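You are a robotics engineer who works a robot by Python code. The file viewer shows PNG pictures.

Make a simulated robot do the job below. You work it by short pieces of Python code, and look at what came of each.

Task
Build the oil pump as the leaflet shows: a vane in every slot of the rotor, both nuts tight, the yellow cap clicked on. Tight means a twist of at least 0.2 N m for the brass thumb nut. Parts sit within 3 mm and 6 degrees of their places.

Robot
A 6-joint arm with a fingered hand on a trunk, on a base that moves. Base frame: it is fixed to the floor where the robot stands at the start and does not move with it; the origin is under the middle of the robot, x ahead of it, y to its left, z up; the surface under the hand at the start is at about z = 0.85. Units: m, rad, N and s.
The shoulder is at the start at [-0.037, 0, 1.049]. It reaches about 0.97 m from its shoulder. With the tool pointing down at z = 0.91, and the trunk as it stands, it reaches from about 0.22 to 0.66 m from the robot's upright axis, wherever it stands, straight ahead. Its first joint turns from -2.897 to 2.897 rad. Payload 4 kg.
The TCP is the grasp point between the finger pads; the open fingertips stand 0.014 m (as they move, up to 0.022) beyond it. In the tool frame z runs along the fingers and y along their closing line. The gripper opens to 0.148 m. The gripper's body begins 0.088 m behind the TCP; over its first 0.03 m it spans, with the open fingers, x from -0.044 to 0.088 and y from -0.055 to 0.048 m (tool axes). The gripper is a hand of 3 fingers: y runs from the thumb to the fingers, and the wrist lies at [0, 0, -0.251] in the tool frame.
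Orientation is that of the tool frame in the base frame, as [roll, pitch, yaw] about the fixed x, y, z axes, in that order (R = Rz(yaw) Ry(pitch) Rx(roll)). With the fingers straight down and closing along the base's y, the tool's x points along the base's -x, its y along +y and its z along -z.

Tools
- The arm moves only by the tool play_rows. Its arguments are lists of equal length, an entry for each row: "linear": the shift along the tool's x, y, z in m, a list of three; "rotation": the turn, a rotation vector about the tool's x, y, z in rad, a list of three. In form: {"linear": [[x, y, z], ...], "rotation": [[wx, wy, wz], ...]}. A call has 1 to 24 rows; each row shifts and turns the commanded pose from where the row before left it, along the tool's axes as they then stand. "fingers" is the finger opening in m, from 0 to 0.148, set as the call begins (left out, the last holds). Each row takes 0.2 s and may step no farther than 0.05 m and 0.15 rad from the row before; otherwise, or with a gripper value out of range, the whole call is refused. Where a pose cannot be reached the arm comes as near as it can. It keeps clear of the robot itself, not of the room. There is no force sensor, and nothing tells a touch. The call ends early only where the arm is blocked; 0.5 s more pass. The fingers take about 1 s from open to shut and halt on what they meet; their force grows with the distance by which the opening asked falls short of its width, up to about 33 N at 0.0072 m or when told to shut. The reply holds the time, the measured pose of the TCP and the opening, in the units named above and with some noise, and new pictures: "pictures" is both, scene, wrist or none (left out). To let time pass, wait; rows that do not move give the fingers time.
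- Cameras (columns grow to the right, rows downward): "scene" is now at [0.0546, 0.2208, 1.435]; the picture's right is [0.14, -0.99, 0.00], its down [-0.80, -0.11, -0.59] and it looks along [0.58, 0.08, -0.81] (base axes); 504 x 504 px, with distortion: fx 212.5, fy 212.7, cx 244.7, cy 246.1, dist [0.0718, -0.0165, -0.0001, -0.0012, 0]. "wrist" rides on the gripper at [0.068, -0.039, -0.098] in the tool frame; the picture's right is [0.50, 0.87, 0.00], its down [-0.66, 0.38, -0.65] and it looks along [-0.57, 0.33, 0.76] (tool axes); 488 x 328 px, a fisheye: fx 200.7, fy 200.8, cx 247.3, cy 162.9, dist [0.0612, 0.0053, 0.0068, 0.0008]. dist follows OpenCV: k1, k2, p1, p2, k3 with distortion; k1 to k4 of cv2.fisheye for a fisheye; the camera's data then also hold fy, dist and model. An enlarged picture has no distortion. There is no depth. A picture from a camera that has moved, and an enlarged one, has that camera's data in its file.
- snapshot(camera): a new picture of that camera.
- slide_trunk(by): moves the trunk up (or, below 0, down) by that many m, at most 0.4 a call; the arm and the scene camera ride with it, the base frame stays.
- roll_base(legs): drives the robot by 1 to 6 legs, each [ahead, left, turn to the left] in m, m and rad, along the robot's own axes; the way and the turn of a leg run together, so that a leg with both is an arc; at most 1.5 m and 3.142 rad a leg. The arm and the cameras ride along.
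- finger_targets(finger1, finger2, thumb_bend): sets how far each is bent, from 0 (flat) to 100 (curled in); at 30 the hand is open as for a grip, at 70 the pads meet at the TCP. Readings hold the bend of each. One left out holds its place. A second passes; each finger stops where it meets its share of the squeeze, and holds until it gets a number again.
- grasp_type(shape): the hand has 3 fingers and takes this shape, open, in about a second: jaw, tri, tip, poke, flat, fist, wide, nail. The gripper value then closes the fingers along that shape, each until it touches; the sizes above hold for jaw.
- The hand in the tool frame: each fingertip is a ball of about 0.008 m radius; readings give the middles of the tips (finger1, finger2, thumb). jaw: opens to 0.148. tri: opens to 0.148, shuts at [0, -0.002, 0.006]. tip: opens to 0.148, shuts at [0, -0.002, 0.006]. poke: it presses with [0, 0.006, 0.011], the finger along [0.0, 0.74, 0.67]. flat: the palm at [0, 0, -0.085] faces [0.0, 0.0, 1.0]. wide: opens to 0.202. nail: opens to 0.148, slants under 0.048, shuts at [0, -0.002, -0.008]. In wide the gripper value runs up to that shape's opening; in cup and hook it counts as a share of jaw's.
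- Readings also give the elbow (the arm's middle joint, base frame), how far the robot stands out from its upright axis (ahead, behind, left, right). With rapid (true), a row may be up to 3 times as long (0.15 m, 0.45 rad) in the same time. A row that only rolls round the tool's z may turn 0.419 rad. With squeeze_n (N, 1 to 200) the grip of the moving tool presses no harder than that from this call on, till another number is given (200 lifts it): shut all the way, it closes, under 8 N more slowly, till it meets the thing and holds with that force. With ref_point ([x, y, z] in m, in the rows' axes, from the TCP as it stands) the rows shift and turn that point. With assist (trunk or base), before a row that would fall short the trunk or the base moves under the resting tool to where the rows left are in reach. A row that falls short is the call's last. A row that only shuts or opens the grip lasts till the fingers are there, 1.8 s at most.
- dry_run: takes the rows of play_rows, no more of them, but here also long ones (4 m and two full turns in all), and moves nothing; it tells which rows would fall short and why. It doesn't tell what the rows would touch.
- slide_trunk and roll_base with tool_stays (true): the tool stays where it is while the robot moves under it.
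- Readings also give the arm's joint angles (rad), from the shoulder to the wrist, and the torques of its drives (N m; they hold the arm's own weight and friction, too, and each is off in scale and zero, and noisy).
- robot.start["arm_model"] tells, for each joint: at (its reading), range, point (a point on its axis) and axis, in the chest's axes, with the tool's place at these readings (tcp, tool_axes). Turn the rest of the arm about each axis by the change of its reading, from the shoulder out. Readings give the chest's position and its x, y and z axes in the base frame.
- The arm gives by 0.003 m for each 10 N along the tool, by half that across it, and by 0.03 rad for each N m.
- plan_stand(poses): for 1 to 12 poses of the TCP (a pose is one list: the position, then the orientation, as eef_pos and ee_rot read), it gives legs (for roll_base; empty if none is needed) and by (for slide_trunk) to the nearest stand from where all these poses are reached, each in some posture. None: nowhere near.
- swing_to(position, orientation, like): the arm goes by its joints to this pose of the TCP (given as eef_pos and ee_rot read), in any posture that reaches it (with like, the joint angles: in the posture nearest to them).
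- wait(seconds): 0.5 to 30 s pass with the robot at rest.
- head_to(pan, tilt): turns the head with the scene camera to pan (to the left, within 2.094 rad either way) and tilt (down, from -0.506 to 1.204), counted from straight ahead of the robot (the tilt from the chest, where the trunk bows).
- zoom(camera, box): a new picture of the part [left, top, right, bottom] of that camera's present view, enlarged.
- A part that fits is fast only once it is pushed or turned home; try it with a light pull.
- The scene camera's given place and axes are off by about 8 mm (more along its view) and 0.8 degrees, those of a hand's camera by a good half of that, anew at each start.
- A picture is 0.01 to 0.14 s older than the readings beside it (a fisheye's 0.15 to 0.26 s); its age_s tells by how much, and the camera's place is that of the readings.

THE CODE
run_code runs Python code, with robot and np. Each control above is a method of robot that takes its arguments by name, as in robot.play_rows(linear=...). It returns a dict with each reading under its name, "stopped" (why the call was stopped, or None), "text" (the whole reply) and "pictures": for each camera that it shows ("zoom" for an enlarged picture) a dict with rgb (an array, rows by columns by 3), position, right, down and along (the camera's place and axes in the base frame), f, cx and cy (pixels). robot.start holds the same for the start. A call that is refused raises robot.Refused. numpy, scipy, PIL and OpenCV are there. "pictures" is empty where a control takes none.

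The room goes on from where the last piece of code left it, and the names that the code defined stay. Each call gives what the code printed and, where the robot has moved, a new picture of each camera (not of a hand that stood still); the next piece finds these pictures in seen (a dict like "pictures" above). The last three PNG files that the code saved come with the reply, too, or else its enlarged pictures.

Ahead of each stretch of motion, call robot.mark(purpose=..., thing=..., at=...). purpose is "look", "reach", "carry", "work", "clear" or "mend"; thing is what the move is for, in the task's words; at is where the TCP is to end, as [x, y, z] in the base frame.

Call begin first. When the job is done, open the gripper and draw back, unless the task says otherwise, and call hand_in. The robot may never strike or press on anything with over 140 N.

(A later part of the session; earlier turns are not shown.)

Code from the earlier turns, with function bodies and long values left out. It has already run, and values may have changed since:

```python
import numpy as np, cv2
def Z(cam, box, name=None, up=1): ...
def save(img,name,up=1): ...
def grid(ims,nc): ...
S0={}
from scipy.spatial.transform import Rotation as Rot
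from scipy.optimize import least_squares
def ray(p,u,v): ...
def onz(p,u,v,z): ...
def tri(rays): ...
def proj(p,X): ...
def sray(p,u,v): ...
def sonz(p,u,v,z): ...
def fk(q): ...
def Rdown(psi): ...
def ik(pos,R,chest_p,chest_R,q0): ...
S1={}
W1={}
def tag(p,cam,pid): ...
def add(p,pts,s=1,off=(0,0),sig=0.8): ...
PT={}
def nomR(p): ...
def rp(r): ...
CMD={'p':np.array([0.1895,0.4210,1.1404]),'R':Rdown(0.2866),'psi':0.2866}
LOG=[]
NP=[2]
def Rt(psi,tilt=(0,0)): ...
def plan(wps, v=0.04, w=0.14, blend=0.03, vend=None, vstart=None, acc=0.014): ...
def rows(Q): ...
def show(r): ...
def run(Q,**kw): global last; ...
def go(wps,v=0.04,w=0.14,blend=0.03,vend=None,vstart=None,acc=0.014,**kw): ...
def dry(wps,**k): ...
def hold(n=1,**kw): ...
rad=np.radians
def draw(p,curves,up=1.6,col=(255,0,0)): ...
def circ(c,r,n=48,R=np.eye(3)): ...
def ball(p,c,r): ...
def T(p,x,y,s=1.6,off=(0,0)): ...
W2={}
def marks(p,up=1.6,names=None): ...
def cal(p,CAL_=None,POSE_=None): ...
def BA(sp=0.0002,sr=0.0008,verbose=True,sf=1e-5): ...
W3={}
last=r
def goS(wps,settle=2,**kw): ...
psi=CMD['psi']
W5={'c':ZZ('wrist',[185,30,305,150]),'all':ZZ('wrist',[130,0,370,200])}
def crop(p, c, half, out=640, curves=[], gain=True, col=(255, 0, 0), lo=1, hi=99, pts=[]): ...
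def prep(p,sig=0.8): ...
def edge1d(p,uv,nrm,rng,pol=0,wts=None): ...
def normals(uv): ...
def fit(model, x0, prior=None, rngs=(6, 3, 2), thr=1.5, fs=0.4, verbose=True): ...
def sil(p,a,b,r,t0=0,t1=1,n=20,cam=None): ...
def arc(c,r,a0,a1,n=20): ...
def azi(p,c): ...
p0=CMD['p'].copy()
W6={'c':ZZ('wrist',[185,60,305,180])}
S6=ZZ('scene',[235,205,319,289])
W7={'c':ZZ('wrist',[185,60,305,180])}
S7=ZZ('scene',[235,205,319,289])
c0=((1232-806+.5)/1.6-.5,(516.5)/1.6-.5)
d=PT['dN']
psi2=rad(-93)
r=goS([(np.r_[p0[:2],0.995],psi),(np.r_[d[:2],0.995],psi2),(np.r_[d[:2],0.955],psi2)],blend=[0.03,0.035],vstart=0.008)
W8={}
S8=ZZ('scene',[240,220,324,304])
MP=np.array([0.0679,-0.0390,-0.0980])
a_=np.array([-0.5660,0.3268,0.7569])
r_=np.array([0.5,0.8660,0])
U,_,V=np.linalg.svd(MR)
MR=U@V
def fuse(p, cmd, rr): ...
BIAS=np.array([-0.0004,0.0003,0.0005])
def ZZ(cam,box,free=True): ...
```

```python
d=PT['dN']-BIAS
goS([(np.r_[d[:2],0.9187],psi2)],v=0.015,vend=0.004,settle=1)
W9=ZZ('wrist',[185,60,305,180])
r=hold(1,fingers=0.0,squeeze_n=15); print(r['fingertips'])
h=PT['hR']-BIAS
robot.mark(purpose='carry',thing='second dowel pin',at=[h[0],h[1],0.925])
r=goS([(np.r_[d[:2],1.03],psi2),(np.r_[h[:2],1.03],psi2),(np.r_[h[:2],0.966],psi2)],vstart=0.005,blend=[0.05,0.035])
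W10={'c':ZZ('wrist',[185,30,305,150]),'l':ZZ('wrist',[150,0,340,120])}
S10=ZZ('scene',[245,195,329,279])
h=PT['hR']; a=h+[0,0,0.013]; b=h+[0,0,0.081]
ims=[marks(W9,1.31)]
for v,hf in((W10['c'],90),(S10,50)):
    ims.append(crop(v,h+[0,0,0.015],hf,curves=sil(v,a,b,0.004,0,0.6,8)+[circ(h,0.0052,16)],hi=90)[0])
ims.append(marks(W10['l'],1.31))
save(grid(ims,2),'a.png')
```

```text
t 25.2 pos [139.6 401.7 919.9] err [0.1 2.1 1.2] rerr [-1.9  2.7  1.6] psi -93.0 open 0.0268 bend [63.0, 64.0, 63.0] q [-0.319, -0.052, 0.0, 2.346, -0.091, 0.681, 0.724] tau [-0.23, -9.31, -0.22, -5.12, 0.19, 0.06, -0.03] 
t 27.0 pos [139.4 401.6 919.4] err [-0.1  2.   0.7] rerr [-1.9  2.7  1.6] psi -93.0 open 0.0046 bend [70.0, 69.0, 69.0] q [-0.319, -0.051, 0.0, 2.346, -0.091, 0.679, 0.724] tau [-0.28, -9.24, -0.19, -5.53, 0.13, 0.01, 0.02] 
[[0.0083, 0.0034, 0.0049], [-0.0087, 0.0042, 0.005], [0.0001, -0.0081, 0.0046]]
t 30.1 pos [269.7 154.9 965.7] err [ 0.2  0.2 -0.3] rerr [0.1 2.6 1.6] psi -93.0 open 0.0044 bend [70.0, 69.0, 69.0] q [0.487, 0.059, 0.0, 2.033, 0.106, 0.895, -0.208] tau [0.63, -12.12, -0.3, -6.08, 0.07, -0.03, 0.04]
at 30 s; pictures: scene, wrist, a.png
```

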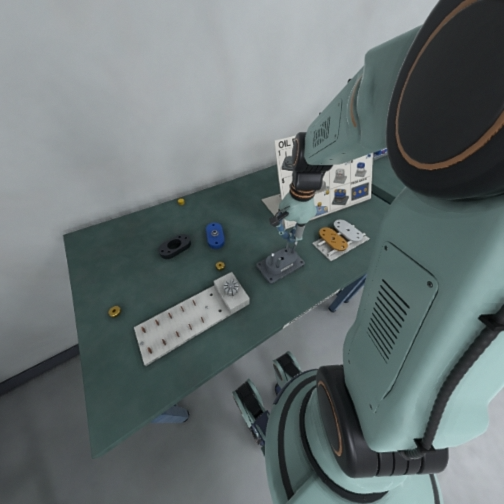

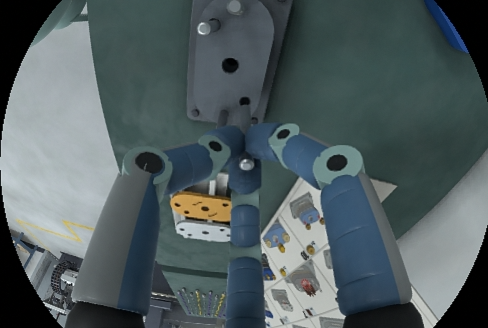

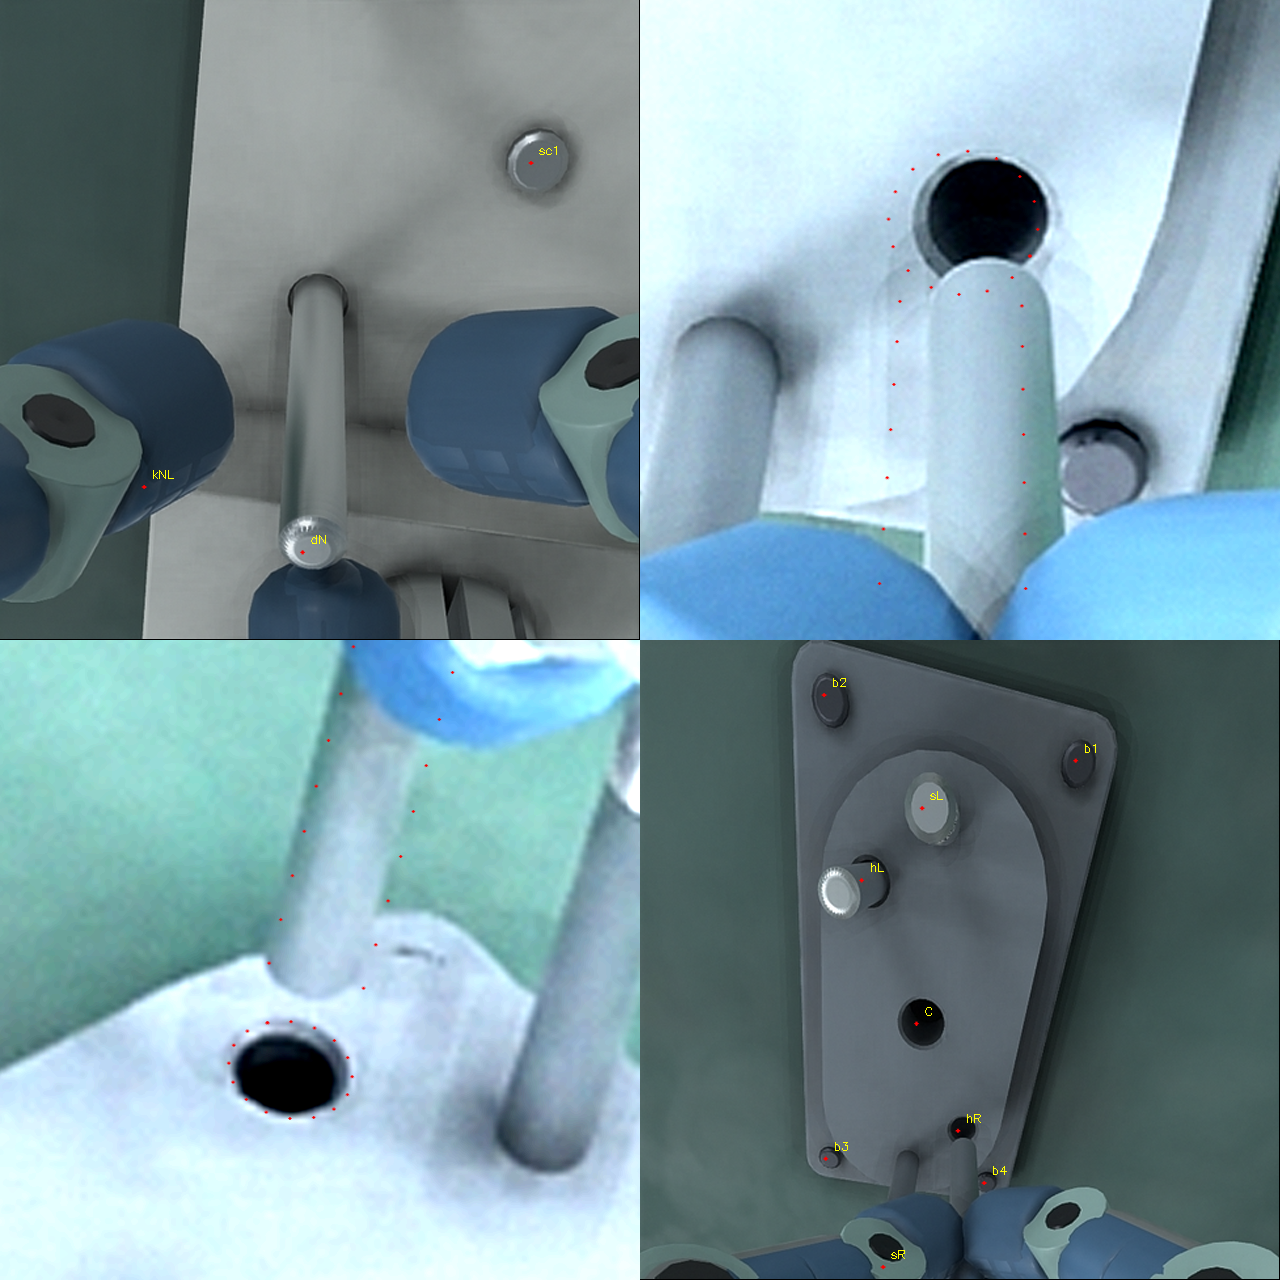

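```python
p0=CMD['p']-0.0005*np.array([np.cos(rad(27)),np.sin(rad(27)),0])
r=goS([(np.r_[p0[:2],0.960],psi2),(np.r_[p0[:2],0.932],psi2)],v=0.007,vend=0.004,vstart=0.004,blend=0.002,settle=0)
robot.mark(purpose='work',thing='second dowel pin',at=[p0[0],p0[1],0.923])
if abs(r['eef_pos'][2]-0.932)<0.002: r=goS([(np.r_[p0[:2],0.9225],psi2)],v=0.004,vend=0.002)
W11=ZZ('wrist',[185,60,305,180],free=False)
S11=ZZ('scene',[245,200,329,284])
save(grid([marks(W11,1.3),marks(S11,1.3)],2),'a.png')
```

```text
t 31.4 pos [269.4 153.6 933. ] err [ 0.3 -0.9  1. ] rerr [0.1 2.6 1.6] psi -93.0 open 0.0044 bend [70.0, 69.0, 69.0] q [0.482, 0.112, 0.0, 2.077, 0.115, 0.799, -0.216] tau [0.99, -12.73, -0.19, -5.67, 0.14, 0.03, -0.03] 
t 32.5 pos [269.4 155.9 924.6] err [0.3 1.4 2.1] rerr [-2.   0.7  1.6] psi -93.0 open 0.0044 bend [70.0, 69.0, 69.0] q [0.478, 0.124, 0.0, 2.087, 0.117, 0.773, -0.216] tau [0.96, -10.72, -0.23, -4.29, 0.14, 0.11, 0.02]
at 33 s; pictures: scene, wrist, a.png
```

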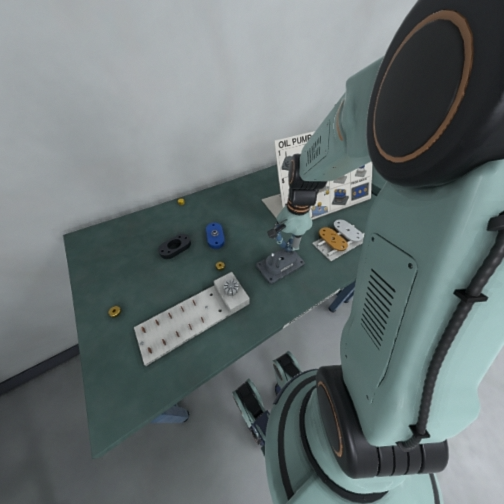

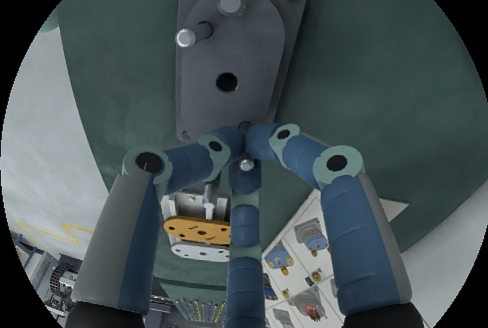

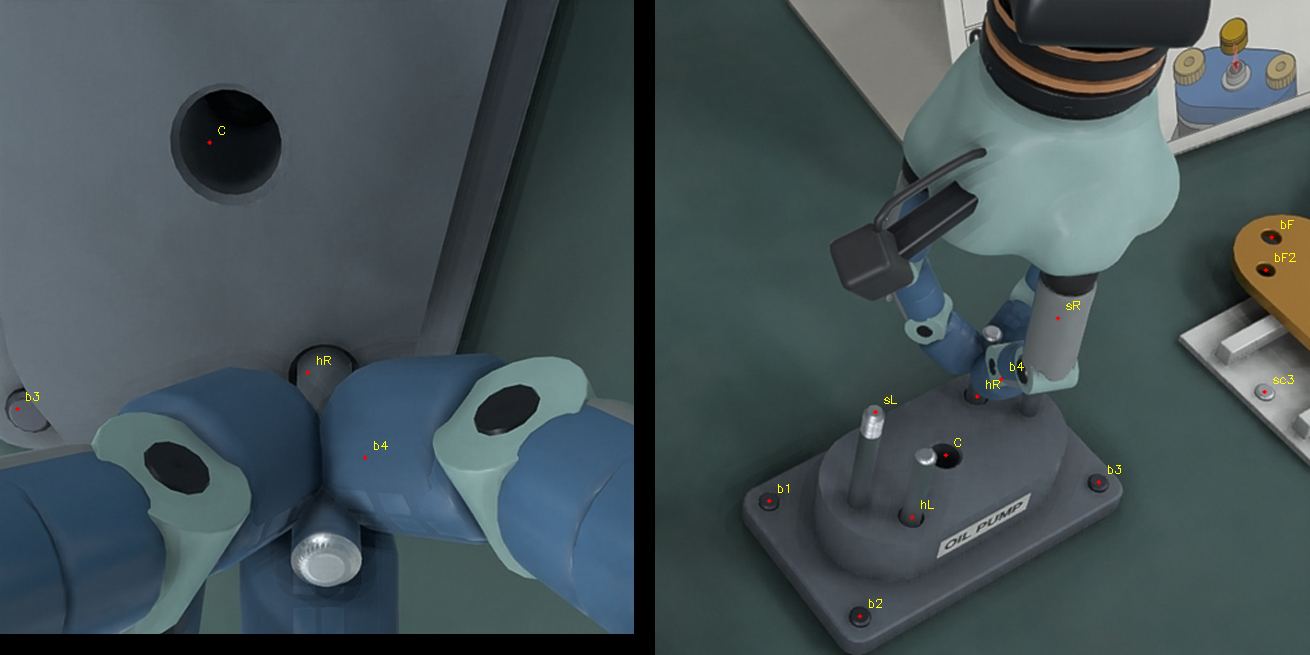

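```python
for v in (W8['c'],W9,W10['c'],W11):
    print(v['pid'],(v['R0'].T@(v['position']-v['raw'][0])*1e3).round(2),(Rot.from_matrix(v['raw'][1].T@v['R0']).as_rotvec()*1e3).round(2),v['f'],v['cx'],v['cy'])
add(W9,dict(dN=(312,548),sc1=(538,161)),1.31,(0,0),1.0)
add(W10['l'],dict(C=(921,1023),hR=(962,1131),b1=(1078,763),b2=(830,699),sL=(930,808),b3=(828,1159)),1.31,(640,640),1.0)
add(W11,dict(C=(227,144)),1.3,(0,0),1.0)
SD=BA(sp=0.0004,sr=0.001)
for n in ['dN','dF','hL','hR','C','rot']: print(n,(PT[n]*1e3).round(1))
```

```text
W15 [-0.17  0.17 -0.68] [-0.36  2.1  -1.31] 662.2 253.4 563.5
W16 [-1.12  0.08 -0.04] [-0.02  0.42  0.31] 737.6 253.6 420.9
W18 [-1.81  0.39 -0.23] [0.08 1.32 0.26] 686.8 253.6 531.9
W20 [-0.27 -0.04 -0.07] [ 0.75 -0.31 -0.37] 737.6 253.6 420.9
rms 0.504 cost 52.3 worst [('W1', 'dN', [1.0, -2.5]), ('W5', 'sc1', [-0.8, 1.8]), ('W6', 'dN', [0.7, 1.7]), ('W0', 'sL', [1.4, 1.5]), ('W1', 'sc1', [0.3, 1.5])]
s [  3.16  11.81 -11.1    1.93  -3.52   0.68] [1.8  1.84 1.59 1.09 1.07 0.76]
w [ 1.78  1.43  6.26  1.55 -0.46 12.81] [1.32 1.36 1.28 0.33 0.3  0.28] F [-0. -0.] [0. 0.]
W1 [-0.39  0.21  0.7   0.13 -0.23 -0.11]
W15 [ 0.16  0.14  0.18  0.66 -0.25  0.17]
W16 [-0.1  -0.27 -0.09 -0.37  0.21 -0.04]
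W18 [ 0.43  0.11  0.19  0.15  0.13 -0.18]
W20 [ 0.07 -0.42 -0.17 -0.55 -0.06 -0.08]
W5 [-0.48  0.39 -0.34 -0.1  -0.27 -0.34]
W6 [ 1.04 -0.12 -0.42 -0.01  0.01  0.47]
W9 [-0.43  0.19  0.26  0.18  0.35  0.06]
dN [139.7 399.4 924. ]
dF [193.3 415.6 924. ]
hL [220.6 202.1 890.3]
hR [270.4 154.7 890.3]
C [245.5 178.4 890.3]
rot [181.6 357.6 914.2]
at 33 s; pictures: none, as the robot has not moved
```

```python
def ortho(p,c,yaw,half=(0.07,0.04),res=0.00015,cam=None):
    # top view of the plane z=c[2]; picture right = direction yaw
    cc=cam or cal(p); nx,ny=int(2*half[0]/res),int(2*half[1]/res)
    X,Y=np.meshgrid((np.arange(nx)-nx/2+.5)*res,-(np.arange(ny)-ny/2+.5)*res)
    ex=np.array([np.cos(yaw),np.sin(yaw),0]);ey=np.array([-ex[1],ex[0],0])
    uv=proj(cc,(np.array(c)+X[...,None]*ex+Y[...,None]*ey).reshape(-1,3)).reshape(ny,nx,2).astype(np.float32)
    return cv2.remap(p['rgb'],uv[...,0],uv[...,1],cv2.INTER_CUBIC)
def ticks(im,res,step=0.01):
    im=im.copy();h,w=im.shape[:2]
    for i in range(-12,13):
        for j in range(-12,13):
            cv2.circle(im,(int((w/2-.5+i*step/res)*16),int((h/2-.5+j*step/res)*16)),20 if (i or j) else 40,(255,0,0),-1,cv2.LINE_AA,4)
    return im
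def frame(a,b): 
    d=PT[a]-PT[b]; return (PT[a]+PT[b])/2,np.arctan2(d[1],d[0])
def loc(c,yaw,X): return (Rot.from_euler('z',-yaw).apply(X-c)*1e3).round(2)
ims=[]
for (a,b),ns,v in [(('sL','sR'),['sL','sR','hL','hR','C'],None),(('bF','bN'),['bF','bN','bF2','bN2','bc'],S0['plates']),(('gF','gN'),['gF','gN','gF2','gN2','gc'],S0['plates']),(('r1','r4'),['r1','r4','r2','r3'],W1['ring']),(('uF','uN'),['uF','uN','spout'],W1['blue'])]:
    c,y=frame(a,b); print(a,(c*1e3).round(1),np.degrees(y).round(2),[loc(c,y,PT[n]).tolist() for n in ns])
    if v is not None: ims.append(ticks(np.clip(ortho(v,c,y,res=0.0002)*(2.0 if a=='r1' else 1),0,255).astype(np.uint8),0.0002))
save(grid(ims,2),'a.png')
```

```text
sL [245.9 178.5 949.3] 106.84 [[43.93, 0.0, -0.0], [-43.93, 0.0, 0.0], [29.97, 17.38, -58.98], [-29.9, -16.58, -58.96], [0.0, 0.39, -58.95]]
bF [296.1 -37.  869.3] 15.91 [[43.98, -0.0, 0.0], [-43.98, -0.0, -0.0], [29.98, 17.05, 0.0], [-29.83, -17.26, -0.0], [-0.05, 0.07, 0.0]]
gF [ 319.7 -109.3  869.3] 16.81 [[44.09, -0.0, -0.0], [-44.09, 0.0, 0.0], [30.09, 17.04, 0.0], [-30.1, -16.94, 0.0], [0.06, 0.03, 0.0]]
r1 [403.3 505.6 872.5] 116.63 [[44.09, -0.0, 0.0], [-44.09, 0.0, -0.0], [30.03, 17.1, 0.01], [-30.08, -17.07, 0.01]]
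uF [421.5 364.3 868.7] -2.83 [[43.99, 0.0, -0.0], [-43.99, 0.0, 0.0], [0.25, -0.24, 10.65]]
at 33 s; pictures: a.png
```

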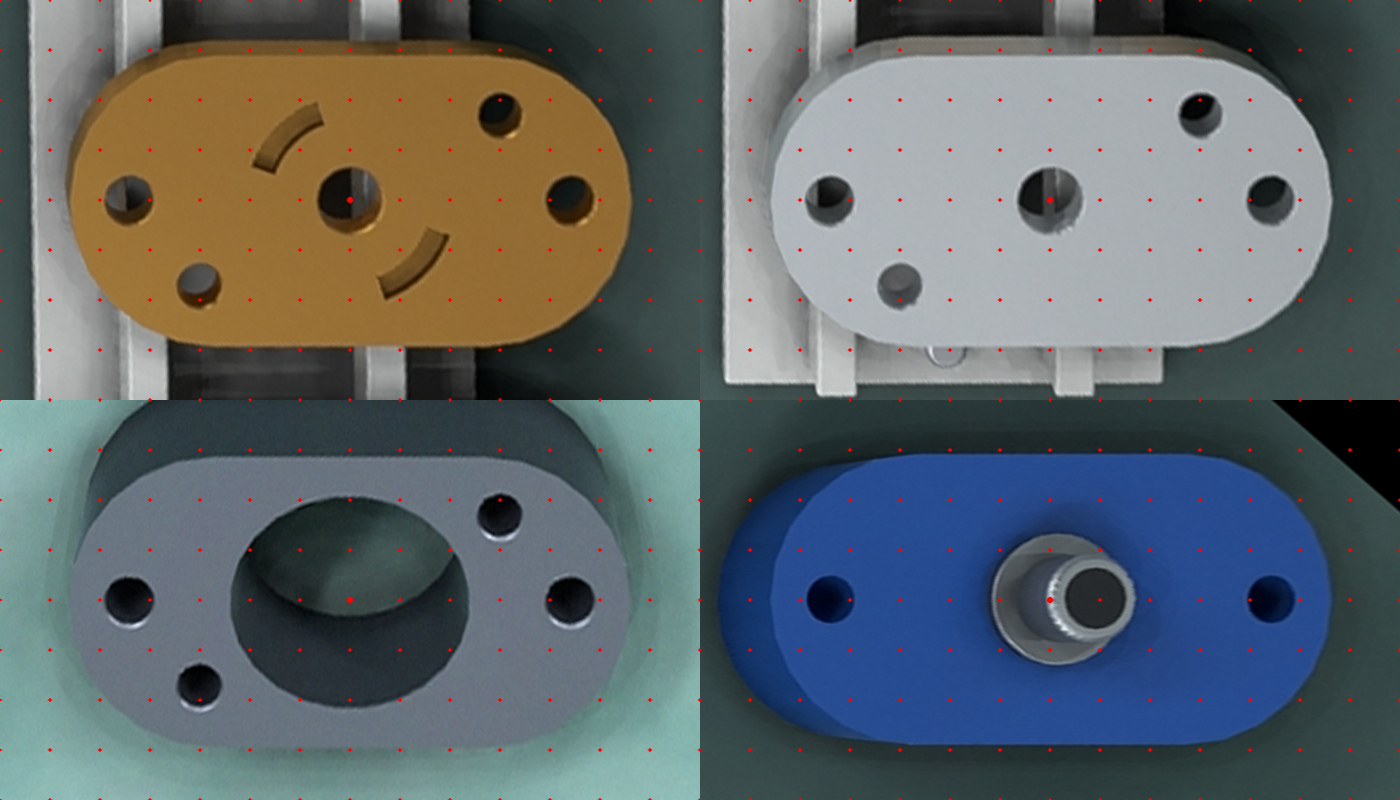

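```python
def sd_stad(p,c=(0,0)):
    q=np.array(p,float)-c; q=q-np.stack([np.clip(q[...,0],-27,27),0*q[...,1]],-1); n=np.linalg.norm(q,axis=-1); return n-29,q/(n[...,None]+1e-9)
def grips(rails,neigh,off=7.0,pre=5,marg=9.5):
    res=[]; rr=np.arange(10,85,0.25)
    for phi in np.arange(0,120,3):
        dirs=[np.array([np.cos(rad(phi+k*120)),np.sin(rad(phi+k*120))]) for k in range(3)]
        for cx in np.arange(-30,31,1.5):
            for cy in np.arange(-20,21,1.5):
                c=np.array([cx,cy]);ok=True;an=[];R=[];Ps=[];mm=99
                for d in dirs:
                    P=c+rr[:,None]*d; s,n=sd_stad(P); i=np.argmax(s>=off); j=np.argmax(s>=off+pre)
                    if s[i]<off or s[j]<off+pre or rr[j]>80 or i==0: ok=False;break
                    seg=P[i:j+1]
                    for a,b in rails: mm=min(mm,np.maximum(a-seg[:,0],seg[:,0]-b).min())
                    if neigh is not None and sd_stad(seg,neigh)[0].min()<12.5: ok=False;break
                    if mm<marg: ok=False;break
                    an.append(np.degrees(np.arccos(np.clip(n[i]@d,-1,1))));R.append(rr[i]);Ps.append(P[i].round(1).tolist())
                if ok: res.append((max(an),phi,cx,cy,np.round(an,0).tolist(),[float(x) for x in R],Ps,round(mm,1)))
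    return res
G=grips([(-43.1,-35.9),(4.8,12.2)],np.array([2.9,-76]))
G.sort(key=lambda g:g[0]+0.25*(max(g[5])-min(g[5])))
for g in G[:8]: print(g)
G2=[g for g in G if max(g[5])-min(g[5])<20]
for g in G2[:5]: print('eq',g)
```

```text
(np.float64(3.0000000301838594), np.int64(93), np.float64(-4.5), np.float64(14.5), [3.0, 0.0, 2.0], [21.75, 63.0, 70.75], [[-5.6, 36.2], [-57.3, -19.8], [58.5, -17.6]], np.float64(10.4))
(np.float64(3.0000000301821577), np.int64(93), np.float64(-4.5), np.float64(16.0), [3.0, 2.0, 0.0], [20.25, 63.75, 71.5], [[-5.6, 36.2], [-58.0, -18.7], [59.2, -16.5]], np.float64(10.4))
(np.float64(3.2770742898615284), np.int64(93), np.float64(-6.0), np.float64(14.5), [3.0, 1.0, 3.0], [21.75, 61.75, 72.0], [[-7.1, 36.2], [-57.8, -19.1], [58.2, -18.2]], np.float64(11.9))
(np.float64(4.313282053938748), np.int64(93), np.float64(-4.5), np.float64(13.0), [3.0, 2.0, 4.0], [23.25, 62.0, 70.0], [[-5.7, 36.2], [-56.5, -20.8], [57.9, -18.8]], np.float64(10.5))
(np.float64(3.135077943601084), np.int64(93), np.float64(-6.0), np.float64(16.0), [3.0, 3.0, 1.0], [20.25, 62.5, 72.75], [[-7.1, 36.2], [-58.4, -18.0], [58.8, -17.0]], np.float64(11.9))
(np.float64(3.8390009145164177), np.int64(93), np.float64(-4.5), np.float64(17.5), [3.0, 4.0, 2.0], [18.75, 64.5, 72.0], [[-5.5, 36.2], [-58.6, -17.6], [59.7, -15.2]], np.float64(10.3))
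(np.float64(4.366093414003824), np.int64(93), np.float64(-7.5), np.float64(14.5), [3.0, 2.0, 4.0], [21.75, 60.25, 73.25], [[-8.6, 36.2], [-58.0, -18.3], [57.8, -18.8]], np.float64(13.4))
(np.float64(6.000000015091162), np.int64(96), np.float64(-3.0), np.float64(13.0), [6.0, 6.0, 1.0], [23.25, 63.0, 68.75], [[-5.4, 36.1], [-54.0, -24.0], [59.8, -15.0]], np.float64(10.2))
eq (np.float64(34.61266298650357), np.int64(87), np.float64(-7.5), np.float64(-2.0), [3.0, 17.0, 35.0], [38.25, 51.0, 57.5], [[-5.5, 36.2], [-52.9, -25.2], [40.7, -33.3]], np.float64(9.8))
at 33 s; pictures: none, as the robot has not moved
```

```python
print('leaflet',onz(cal(S1['base']),437/1.6,89/1.6,0.851),onz(cal(S0['plates']),0,48/1.6,0.851),onz(cal(S0['plates']),503,27/1.6,0.851))
p0=CMD['p'].copy()
robot.mark(purpose='clear',thing='second dowel pin',at=[p0[0],p0[1],0.975])
r=run(np.array([np.r_[p0[:2],0.925,psi2,0,0]]))
r=hold(1,fingers=0.024)
goS([(np.r_[p0[:2],0.975],psi2)],settle=0,vstart=0.01,vend=0.025)
def Rz(a): return Rot.from_euler('z',a).as_matrix()
cB,yB=frame('bF','bN')
gp=cB+Rz(yB)@np.array([-0.006,0.011,0]); psiB=yB+rad(93+90-360)
robot.mark(purpose='reach',thing='bronze plate',at=[gp[0],gp[1],0.872])
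r=goS([(np.r_[p0[:2]*0.5+gp[:2]*0.5,0.99],(psi2+psiB)/2),(np.r_[gp[:2],0.97],psiB),(np.r_[gp[:2],0.915],psiB)],fingers=0.134,blend=[0.05,0.03],w=0.14,settle=1)
def bend(r): return 30+(82-r)/1.85
def rtips(r): return [round(float(np.hypot(t[0],t[1]))*1e3,1) for t in r['fingertips']],[t[2] for t in r['fingertips']]
print(rtips(r))
```

```text
leaflet [0.3936 0.1009 0.851 ] [0.4052 0.0433 0.851 ] [ 0.4548 -0.2344  0.851 ]
t 32.9 pos [267.7 154.2 924.3] err [-1.4 -0.3 -0.7] rerr [-1.9  2.7  1.6] psi -93.0 open 0.0044 bend [70.0, 69.0, 69.0] q [0.478, 0.122, 0.0, 2.087, 0.117, 0.775, -0.216] tau [1.44, -12.78, -0.26, -6.1, 0.1, 0.15, 0.03] 
t 33.9 pos [267.7 154.2 924.7] err [-1.4 -0.3 -0.3] rerr [-1.9  2.7  1.6] psi -93.0 open 0.0256 bend [64.0, 64.0, 63.0] q [0.478, 0.122, 0.0, 2.087, 0.117, 0.777, -0.216] tau [1.03, -12.05, -0.31, -5.87, 0.11, 0.08, 0.02] 
t 34.9 pos [268.5 155.5 976.2] err [-0.6  1.   1.2] rerr [-2.   0.7  1.6] psi -93.0 open 0.0261 bend [64.0, 64.0, 63.0] q [0.489, 0.04, 0.0, 2.026, 0.105, 0.918, -0.208] tau [0.89, -11.81, -0.17, -6.22, 0.04, 0.12, 0.05] 
t 37.8 pos [287.2 -27.8 914.7] err [-0.1  0.2 -0.3] rerr [-0.9  0.8 -5.1] psi -161.1 open 0.1345 bend [34.0, 34.0, 34.0] q [0.857, 0.353, 0.0, 1.815, 0.176, 0.866, 0.567] tau [2.69, -15.35, -0.17, -6.4, 0.11, 0.07, -0.02] 
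([75.2, 74.9, 75.9], [0.0062, 0.0056, 0.006])
at 38 s; pictures: scene, wrist
```

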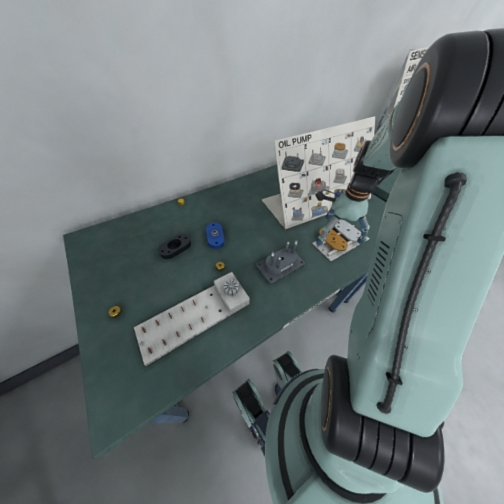

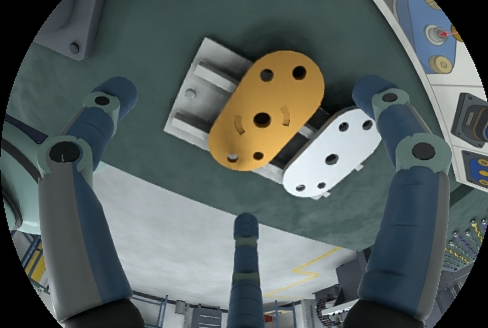

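```python
def stadium(n=80,R=0.029,L=0.027):
    t=np.linspace(-np.pi/2,np.pi/2,n//4); s=np.linspace(L,-L,n//4+2)[1:-1]
    return np.vstack([np.stack([L+R*np.cos(t),R*np.sin(t)],1),np.stack([s,R+0*s],1),np.stack([-L-R*np.cos(t),-R*np.sin(t)],1),np.stack([-s,-R+0*s],1)])
def c2(x,y,r,n=20):
    t=np.linspace(0,2*np.pi,n+1)[:-1]; return np.stack([x+r*np.cos(t),y+r*np.sin(t)],1)
def plate_curves(kind='plate',rs=0.00475,rd=0.0044):
    cs=[stadium(),c2(0.044,0,rs),c2(-0.044,0,rs)]
    if kind!='cover': cs+=[c2(0.03,0.017,rd),c2(-0.03,-0.017,rd)]
    if kind=='plate': cs+=[c2(0,0,0.0065)]
    if kind=='ring': cs+=[c2(0,0,1,40)*[0.02375,0.021]]
    return cs
def place(cs,x):
    R=Rot.from_rotvec([x[4],x[5],0]).as_matrix()@Rz(x[3]) if len(x)>4 else Rz(x[3])
    return [np.c_[c,np.zeros(len(c))]@R.T+x[:3] if c.shape[1]==2 else c@R.T+x[:3] for c in cs]
def dots(p,curves,up=1.3,E=None,gain=1.0):
    im=cv2.resize(np.clip(p['rgb']*float(gain),0,255).astype(np.uint8),None,fx=up,fy=up,interpolation=cv2.INTER_CUBIC);c=cal(p)
    for cu in curves:
        for q in (proj(c,cu)+.5)*up-.5:
            if np.abs(q).max()<5000: cv2.circle(im,(int(q[0]*16),int(q[1]*16)),14,(255,0,0),-1,cv2.LINE_AA,4)
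    return im
Wb=ZZ('wrist',[190,40,340,190]); Wg=ZZ('wrist',[270,95,390,215])
pc=plate_curves()
xb,E=fit(lambda x:[(Wb,c,0) for c in place(pc,x)],np.r_[cB,yB],prior=[0.003,0.003,0.002,0.03],rngs=(8,5,3,2),thr=4)
cG,yG=frame('gF','gN')
xg,E=fit(lambda x:[(Wg,c,0) for c in place(pc,x)],np.r_[cG,yG],prior=[0.003,0.003,0.002,0.03],rngs=(6,4,3,2),thr=4)
print(np.r_[cB,yB]*1e3,np.r_[cG,yG]*1e3)
def bpts(x,pts): return place([np.array(pts)*1e-3],x)[0]
tipsP=bpts(xb,[[-7,37],[-56,-22],[56,-21]])-[0,0,0.003]
save(grid([dots(Wb,place(pc,xb)+[circ(t,0.008,24) for t in tipsP],1.6),dots(Wg,place(pc,xg),1.6)],2),'a.png')
```

```text
n 169 inl 0.54 med 0.56 x [295.6  -38.2  870.33 278.42] sd [0.02 0.03 0.06 0.74]
n 160 inl 0.49 med 0.61 x [ 319.42 -110.48  870.37  295.41] sd [0.03 0.08 0.09 0.72]
[296.0693 -36.958  869.3446 277.7442] [ 319.7182 -109.3268  869.3426  293.4383]
at 38 s; pictures: a.png
```

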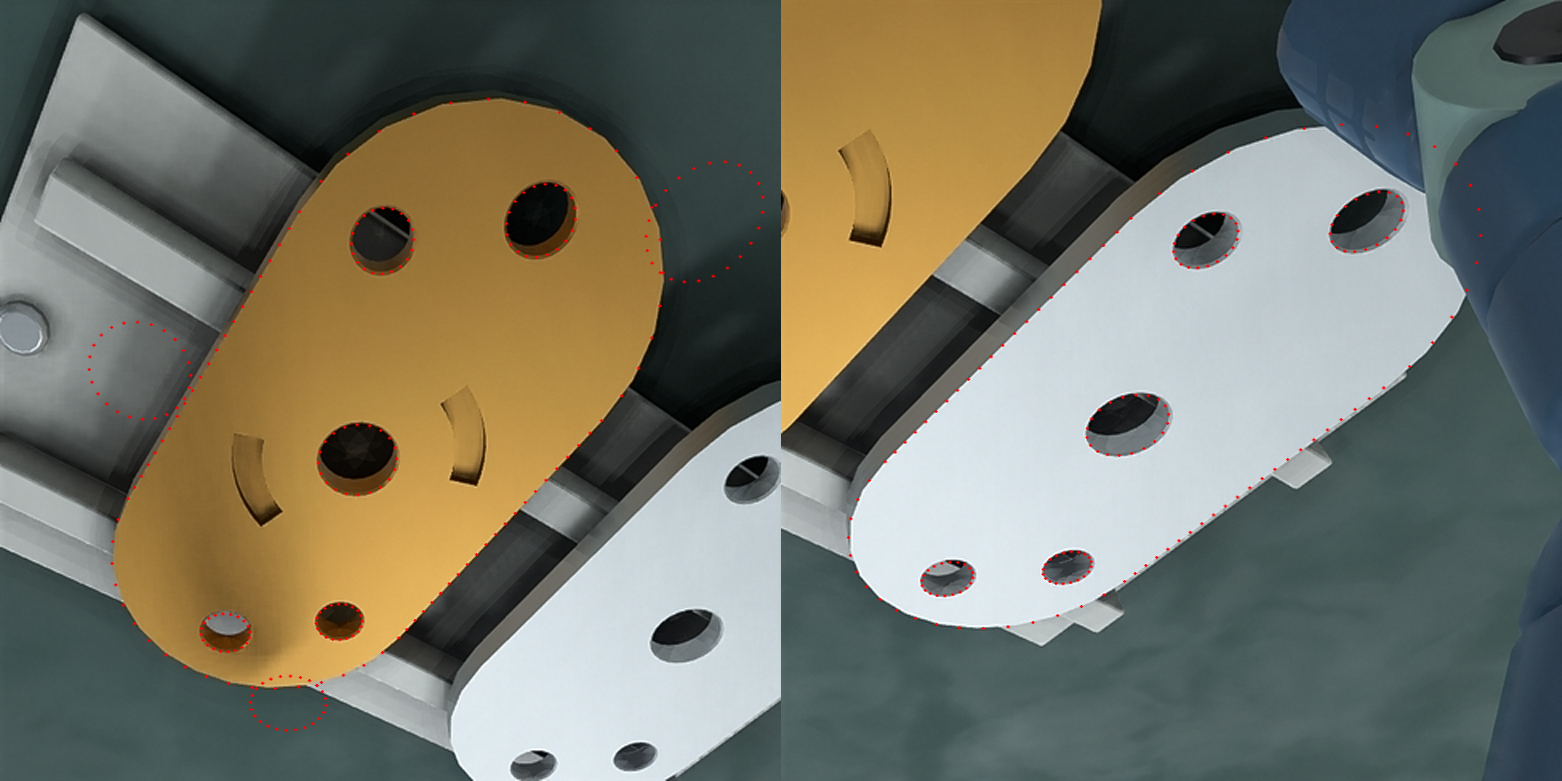

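```python
x9,E=fit(lambda x:[(Wb,c,0) for c in place([stadium(R=x[7]),c2(0.044,0,x[4]),c2(-0.044,0,x[4]),c2(0.03,0.017,x[5]),c2(-0.03,-0.017,x[5]),c2(0,0,x[6])],x[:4])],np.r_[xb,0.005,0.0046,0.0067,0.029],rngs=(3,2,2),thr=4)
r=robot.finger_targets(finger1=bend(79),finger2=bend(64),thumb_bend=bend(32)); last=r; show(r); print(rtips(r))
gp=xb[:3]+Rz(xb[3])@np.array([-0.009,0.011,0])-BIAS
r=goS([(np.r_[gp[:2],0.90],psiB),(np.r_[gp[:2],0.8725],psiB)],v=0.012,vend=0.004,blend=0.01); print(rtips(r))
Wb=ZZ('wrist',[130,40,380,290]); Sb=ZZ('scene',[295,195,379,279])
save(grid([dots(Wb,place(pc,xb),1.6),dots(Sb,place(pc,xb),1.55)],2),'a.png')
```

```text
n 167 inl 0.77 med 0.22 x [295.53 -38.44 869.8  278.67   4.96   4.61   6.77  29.12] sd [0.02 0.04 0.07 0.58 0.02 0.02 0.03 0.03]
t 39.0 pos [287.3 -27.9 914.9] err [ 0.   0.1 -0.1] rerr [-0.9  0.8 -0.1] psi -161.1 open 0.0938 bend [31.0, 39.0, 39.0] q [0.857, 0.353, 0.0, 1.815, 0.176, 0.864, 0.565] tau [2.24, -15.37, -0.2, -6.2, 0.14, 0.07, 0.0] 
([80.7, 65.6, 43.0], [0.0065, 0.0065, 0.0103])
t 40.3 pos [285.1 -30.9 872.7] err [ 0.8 -0.5  0.2] rerr [-0.9  0.8 -0.1] psi -161.1 open 0.0862 bend [31.0, 39.0, 56.0] q [0.853, 0.419, 0.0, 1.852, 0.194, 0.763, 0.543] tau [2.37, -16.56, -0.23, -5.48, 0.16, -0.05, -0.01] 
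([80.7, 65.6, 32.8], [0.0065, 0.0065, 0.0048])
at 40 s; pictures: scene, wrist, a.png
```

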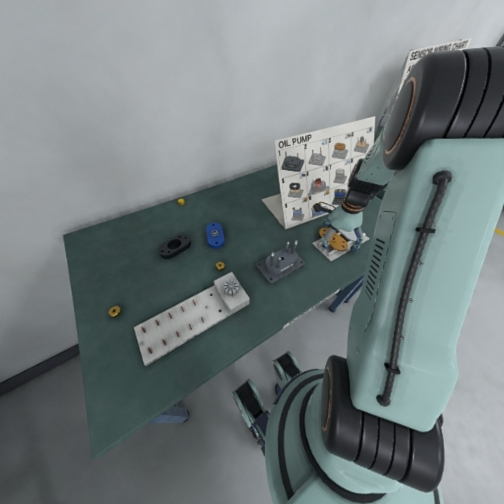

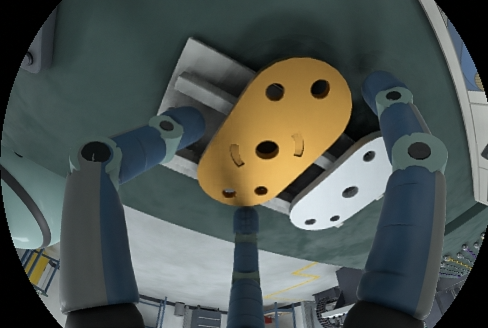

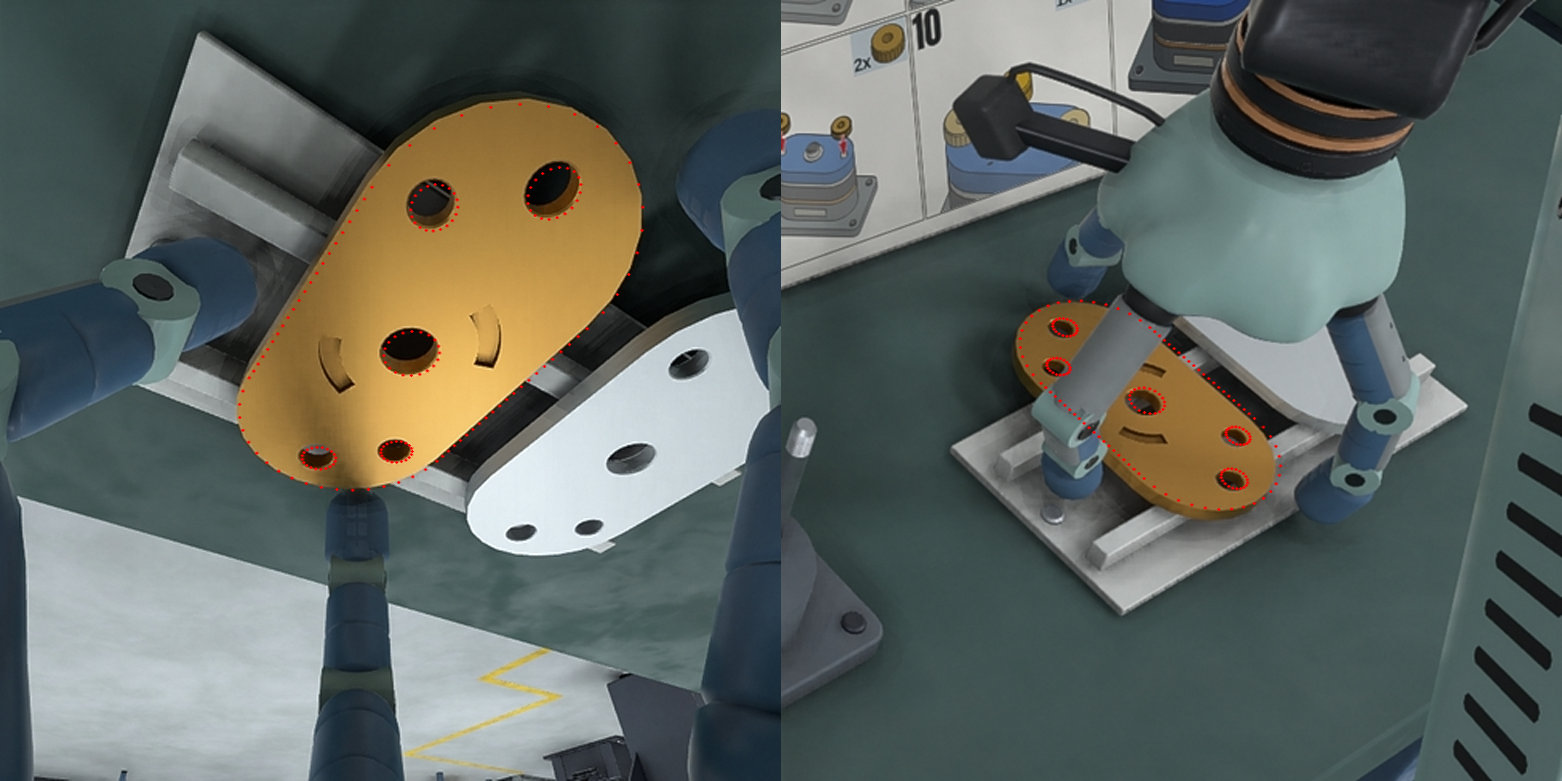

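```python
r=robot.finger_targets(finger1=bend(66.5),finger2=bend(51),thumb_bend=bend(19)); last=r; show(r); print(rtips(r))
r=robot.wait(seconds=0.5); last=r; NP[0]+=1; show(r); print(rtips(r))
def plate_curves(kind='plate',rs=0.00496,rd=0.0046):
    cs=[stadium(R=0.02905),c2(0.044,0,rs),c2(-0.044,0,rs)]
    if kind!='cover': cs+=[c2(0.03,0.017,rd),c2(-0.03,-0.017,rd)]
    if kind=='plate': cs+=[c2(0,0,0.00677)]
    if kind=='ring': cs+=[c2(0,0,1,40)*[0.02375,0.021]]
    return cs
pc=plate_curves()
Wb=ZZ('wrist',[160,40,380,250]); Sb=ZZ('scene',[295,195,379,279])
xb2,E=fit(lambda x:[(Wb,c,0) for c in place(pc,x)],np.r_[xb,0,0],prior=[0.003,0.003,0.002,0.03,0.03,0.03],rngs=(10,6,4,2,2),thr=4)
def tipsW(v,r): return [v['tp']+v['tR']@np.array(t) for t in r['fingertips']]
tp=tipsW(Wb,r); print(np.array(tp)*1e3)
save(grid([dots(Wb,place(pc,xb2)+[ball(Wb,t,0.008) for t in tp],1.6),dots(Sb,place(pc,xb2)+[ball(Sb,t,0.008) for t in tp],1.55,gain=1.5)],2),'a.png')
```

```text
t 41.6 pos [285.2 -30.9 872.3] err [ 0.9 -0.5 -0.2] rerr [-0.9  0.8 -0.1] psi -161.1 open 0.0722 bend [33.0, 43.0, 65.0] q [0.853, 0.419, 0.0, 1.852, 0.194, 0.761, 0.543] tau [2.61, -16.59, -0.31, -6.12, -0.03, -0.04, 0.08] 
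([77.4, 57.7, 17.4], [0.0055, 0.0058, 0.0061])
t 42.1 pos [285.  -30.9 872.2] err [ 0.7 -0.5 -0.3] rerr [-1.5  2.6 -0.1] psi -161.1 open 0.0722 bend [32.0, 44.0, 65.0] q [0.853, 0.419, 0.0, 1.852, 0.192, 0.761, 0.545] tau [2.64, -16.88, -0.26, -6.33, 0.1, -0.05, 0.02] 
([78.0, 55.6, 15.4], [0.0047, 0.0061, 0.0053])
n 21 inl 0.57 med 0.48 x [295.86 -37.83 871.42 233.43  54.03  35.15] sd [0.08 0.12 0.33 4.07 9.04 4.44]
[[360.6943 -46.3122 867.7715]
 [245.8137 -69.7792 866.5896]
 [280.2718 -15.0124 867.2686]]
at 42 s; pictures: scene, wrist, a.png
```

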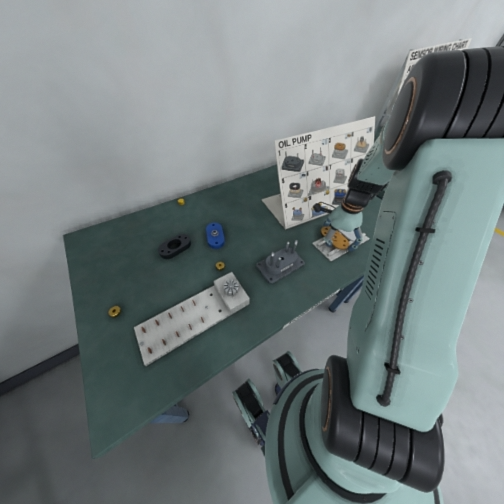

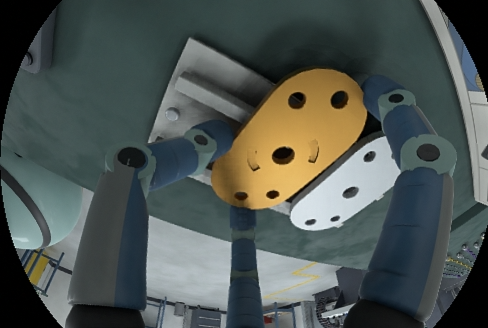

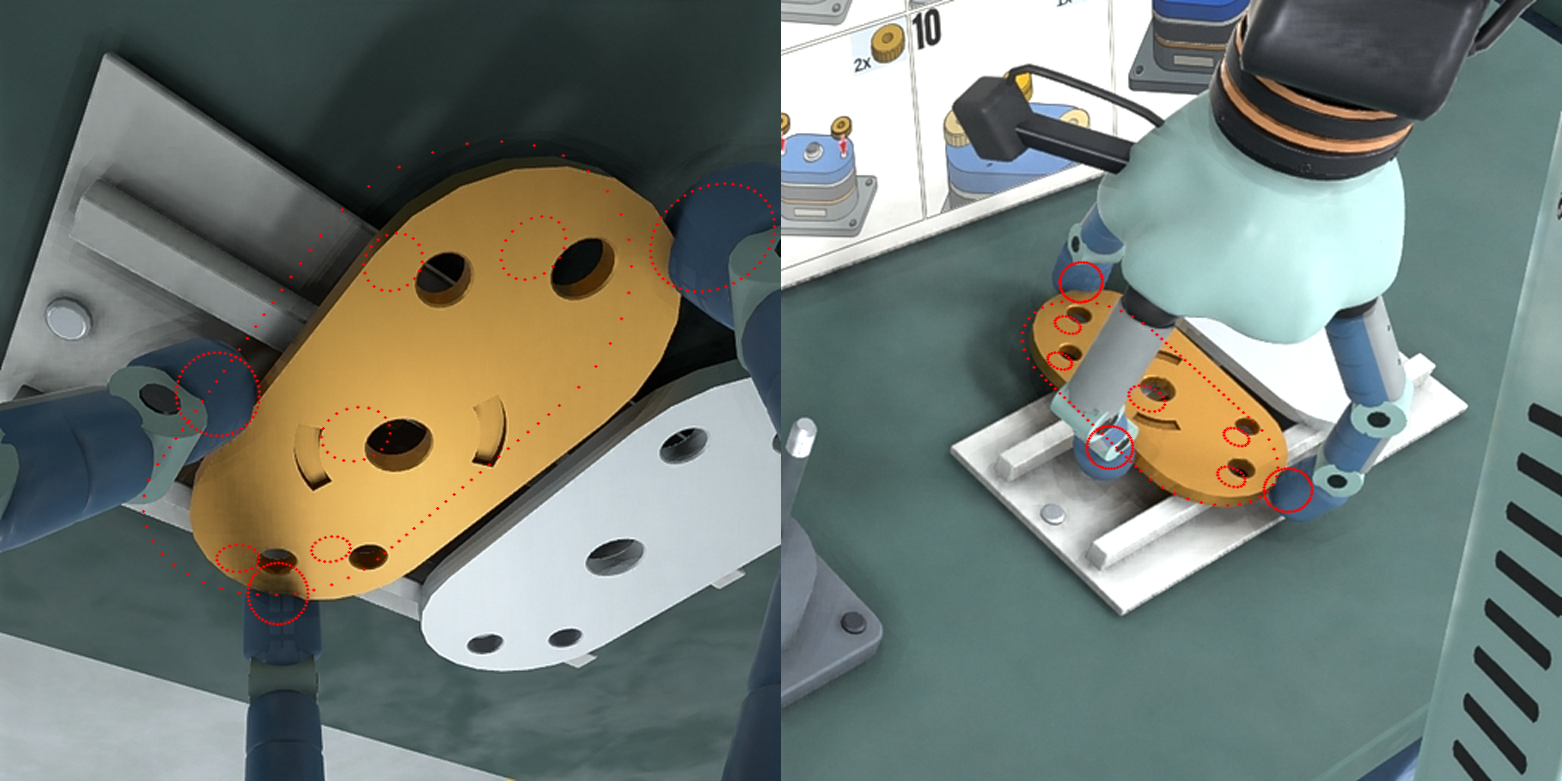

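```python
def init_plate(v,pix,mod,x0,s=1.6):
    uv=(np.array(pix)+.5)/s-.5; m=np.array(mod)*1e-3
    f=lambda x:np.r_[(proj(cal(v),place([m],x)[0])-uv).ravel(),(x[2]-x0[2])/0.002]
    return np.r_[least_squares(f,x0[:4],x_scale=1e-3).x,0,0]
HOL=[[0,0],[44,0],[30,17],[-44,0],[-30,-17]]
x0=init_plate(Wb,[(399,445),(583,269),(443,279),(277,562),(368,557)],HOL,xb)
xb2,E=fit(lambda x:[(Wb,c,0) for c in place(pc,x)],x0,prior=[0.003,0.003,0.002,0.03,0.03,0.03],rngs=(4,3,2),thr=4)
r=robot.wait(seconds=1.0); last=r; NP[0]+=1; show(r); print(rtips(r))
Wb=ZZ('wrist',[160,40,380,250])
xb3,E=fit(lambda x:[(Wb,c,0) for c in place(pc,x)],xb2,prior=[0.003,0.003,0.002,0.03,0.03,0.03],rngs=(10,6,4,3,2),thr=4)
tp=tipsW(Wb,r); print([loc(xb3[:3],xb3[3],t) for t in tp])
save(dots(Wb,place(pc,xb3)+[ball(Wb,t,0.008) for t in tp],1.6),'a.png')
```

```text
n 172 inl 0.88 med 0.12 x [300.31 -46.31 870.65 238.21  -0.03  -2.64] sd [0.02 0.04 0.06 0.87 1.63 1.02]
t 43.1 pos [285.1 -30.9 872.3] err [ 0.8 -0.5 -0.2] rerr [-1.5  2.6 -0.1] psi -161.1 open 0.0722 bend [32.0, 44.0, 65.0] q [0.853, 0.419, 0.0, 1.852, 0.192, 0.761, 0.545] tau [2.51, -16.99, -0.14, -6.35, 0.09, -0.08, 0.01] 
([78.0, 55.6, 15.4], [0.0047, 0.0061, 0.0053])
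n 172 inl 0.88 med 0.13 x [300.4  -46.38 870.67 238.7    0.24  -2.52] sd [0.02 0.04 0.07 0.88 1.65 1.04]
[array([ 58.66, -14.21,  -2.87]), array([-58.51,  -9.84,  -4.05]), array([-12.08,  35.23,  -3.37])]
at 43 s; pictures: scene, wrist, a.png
```

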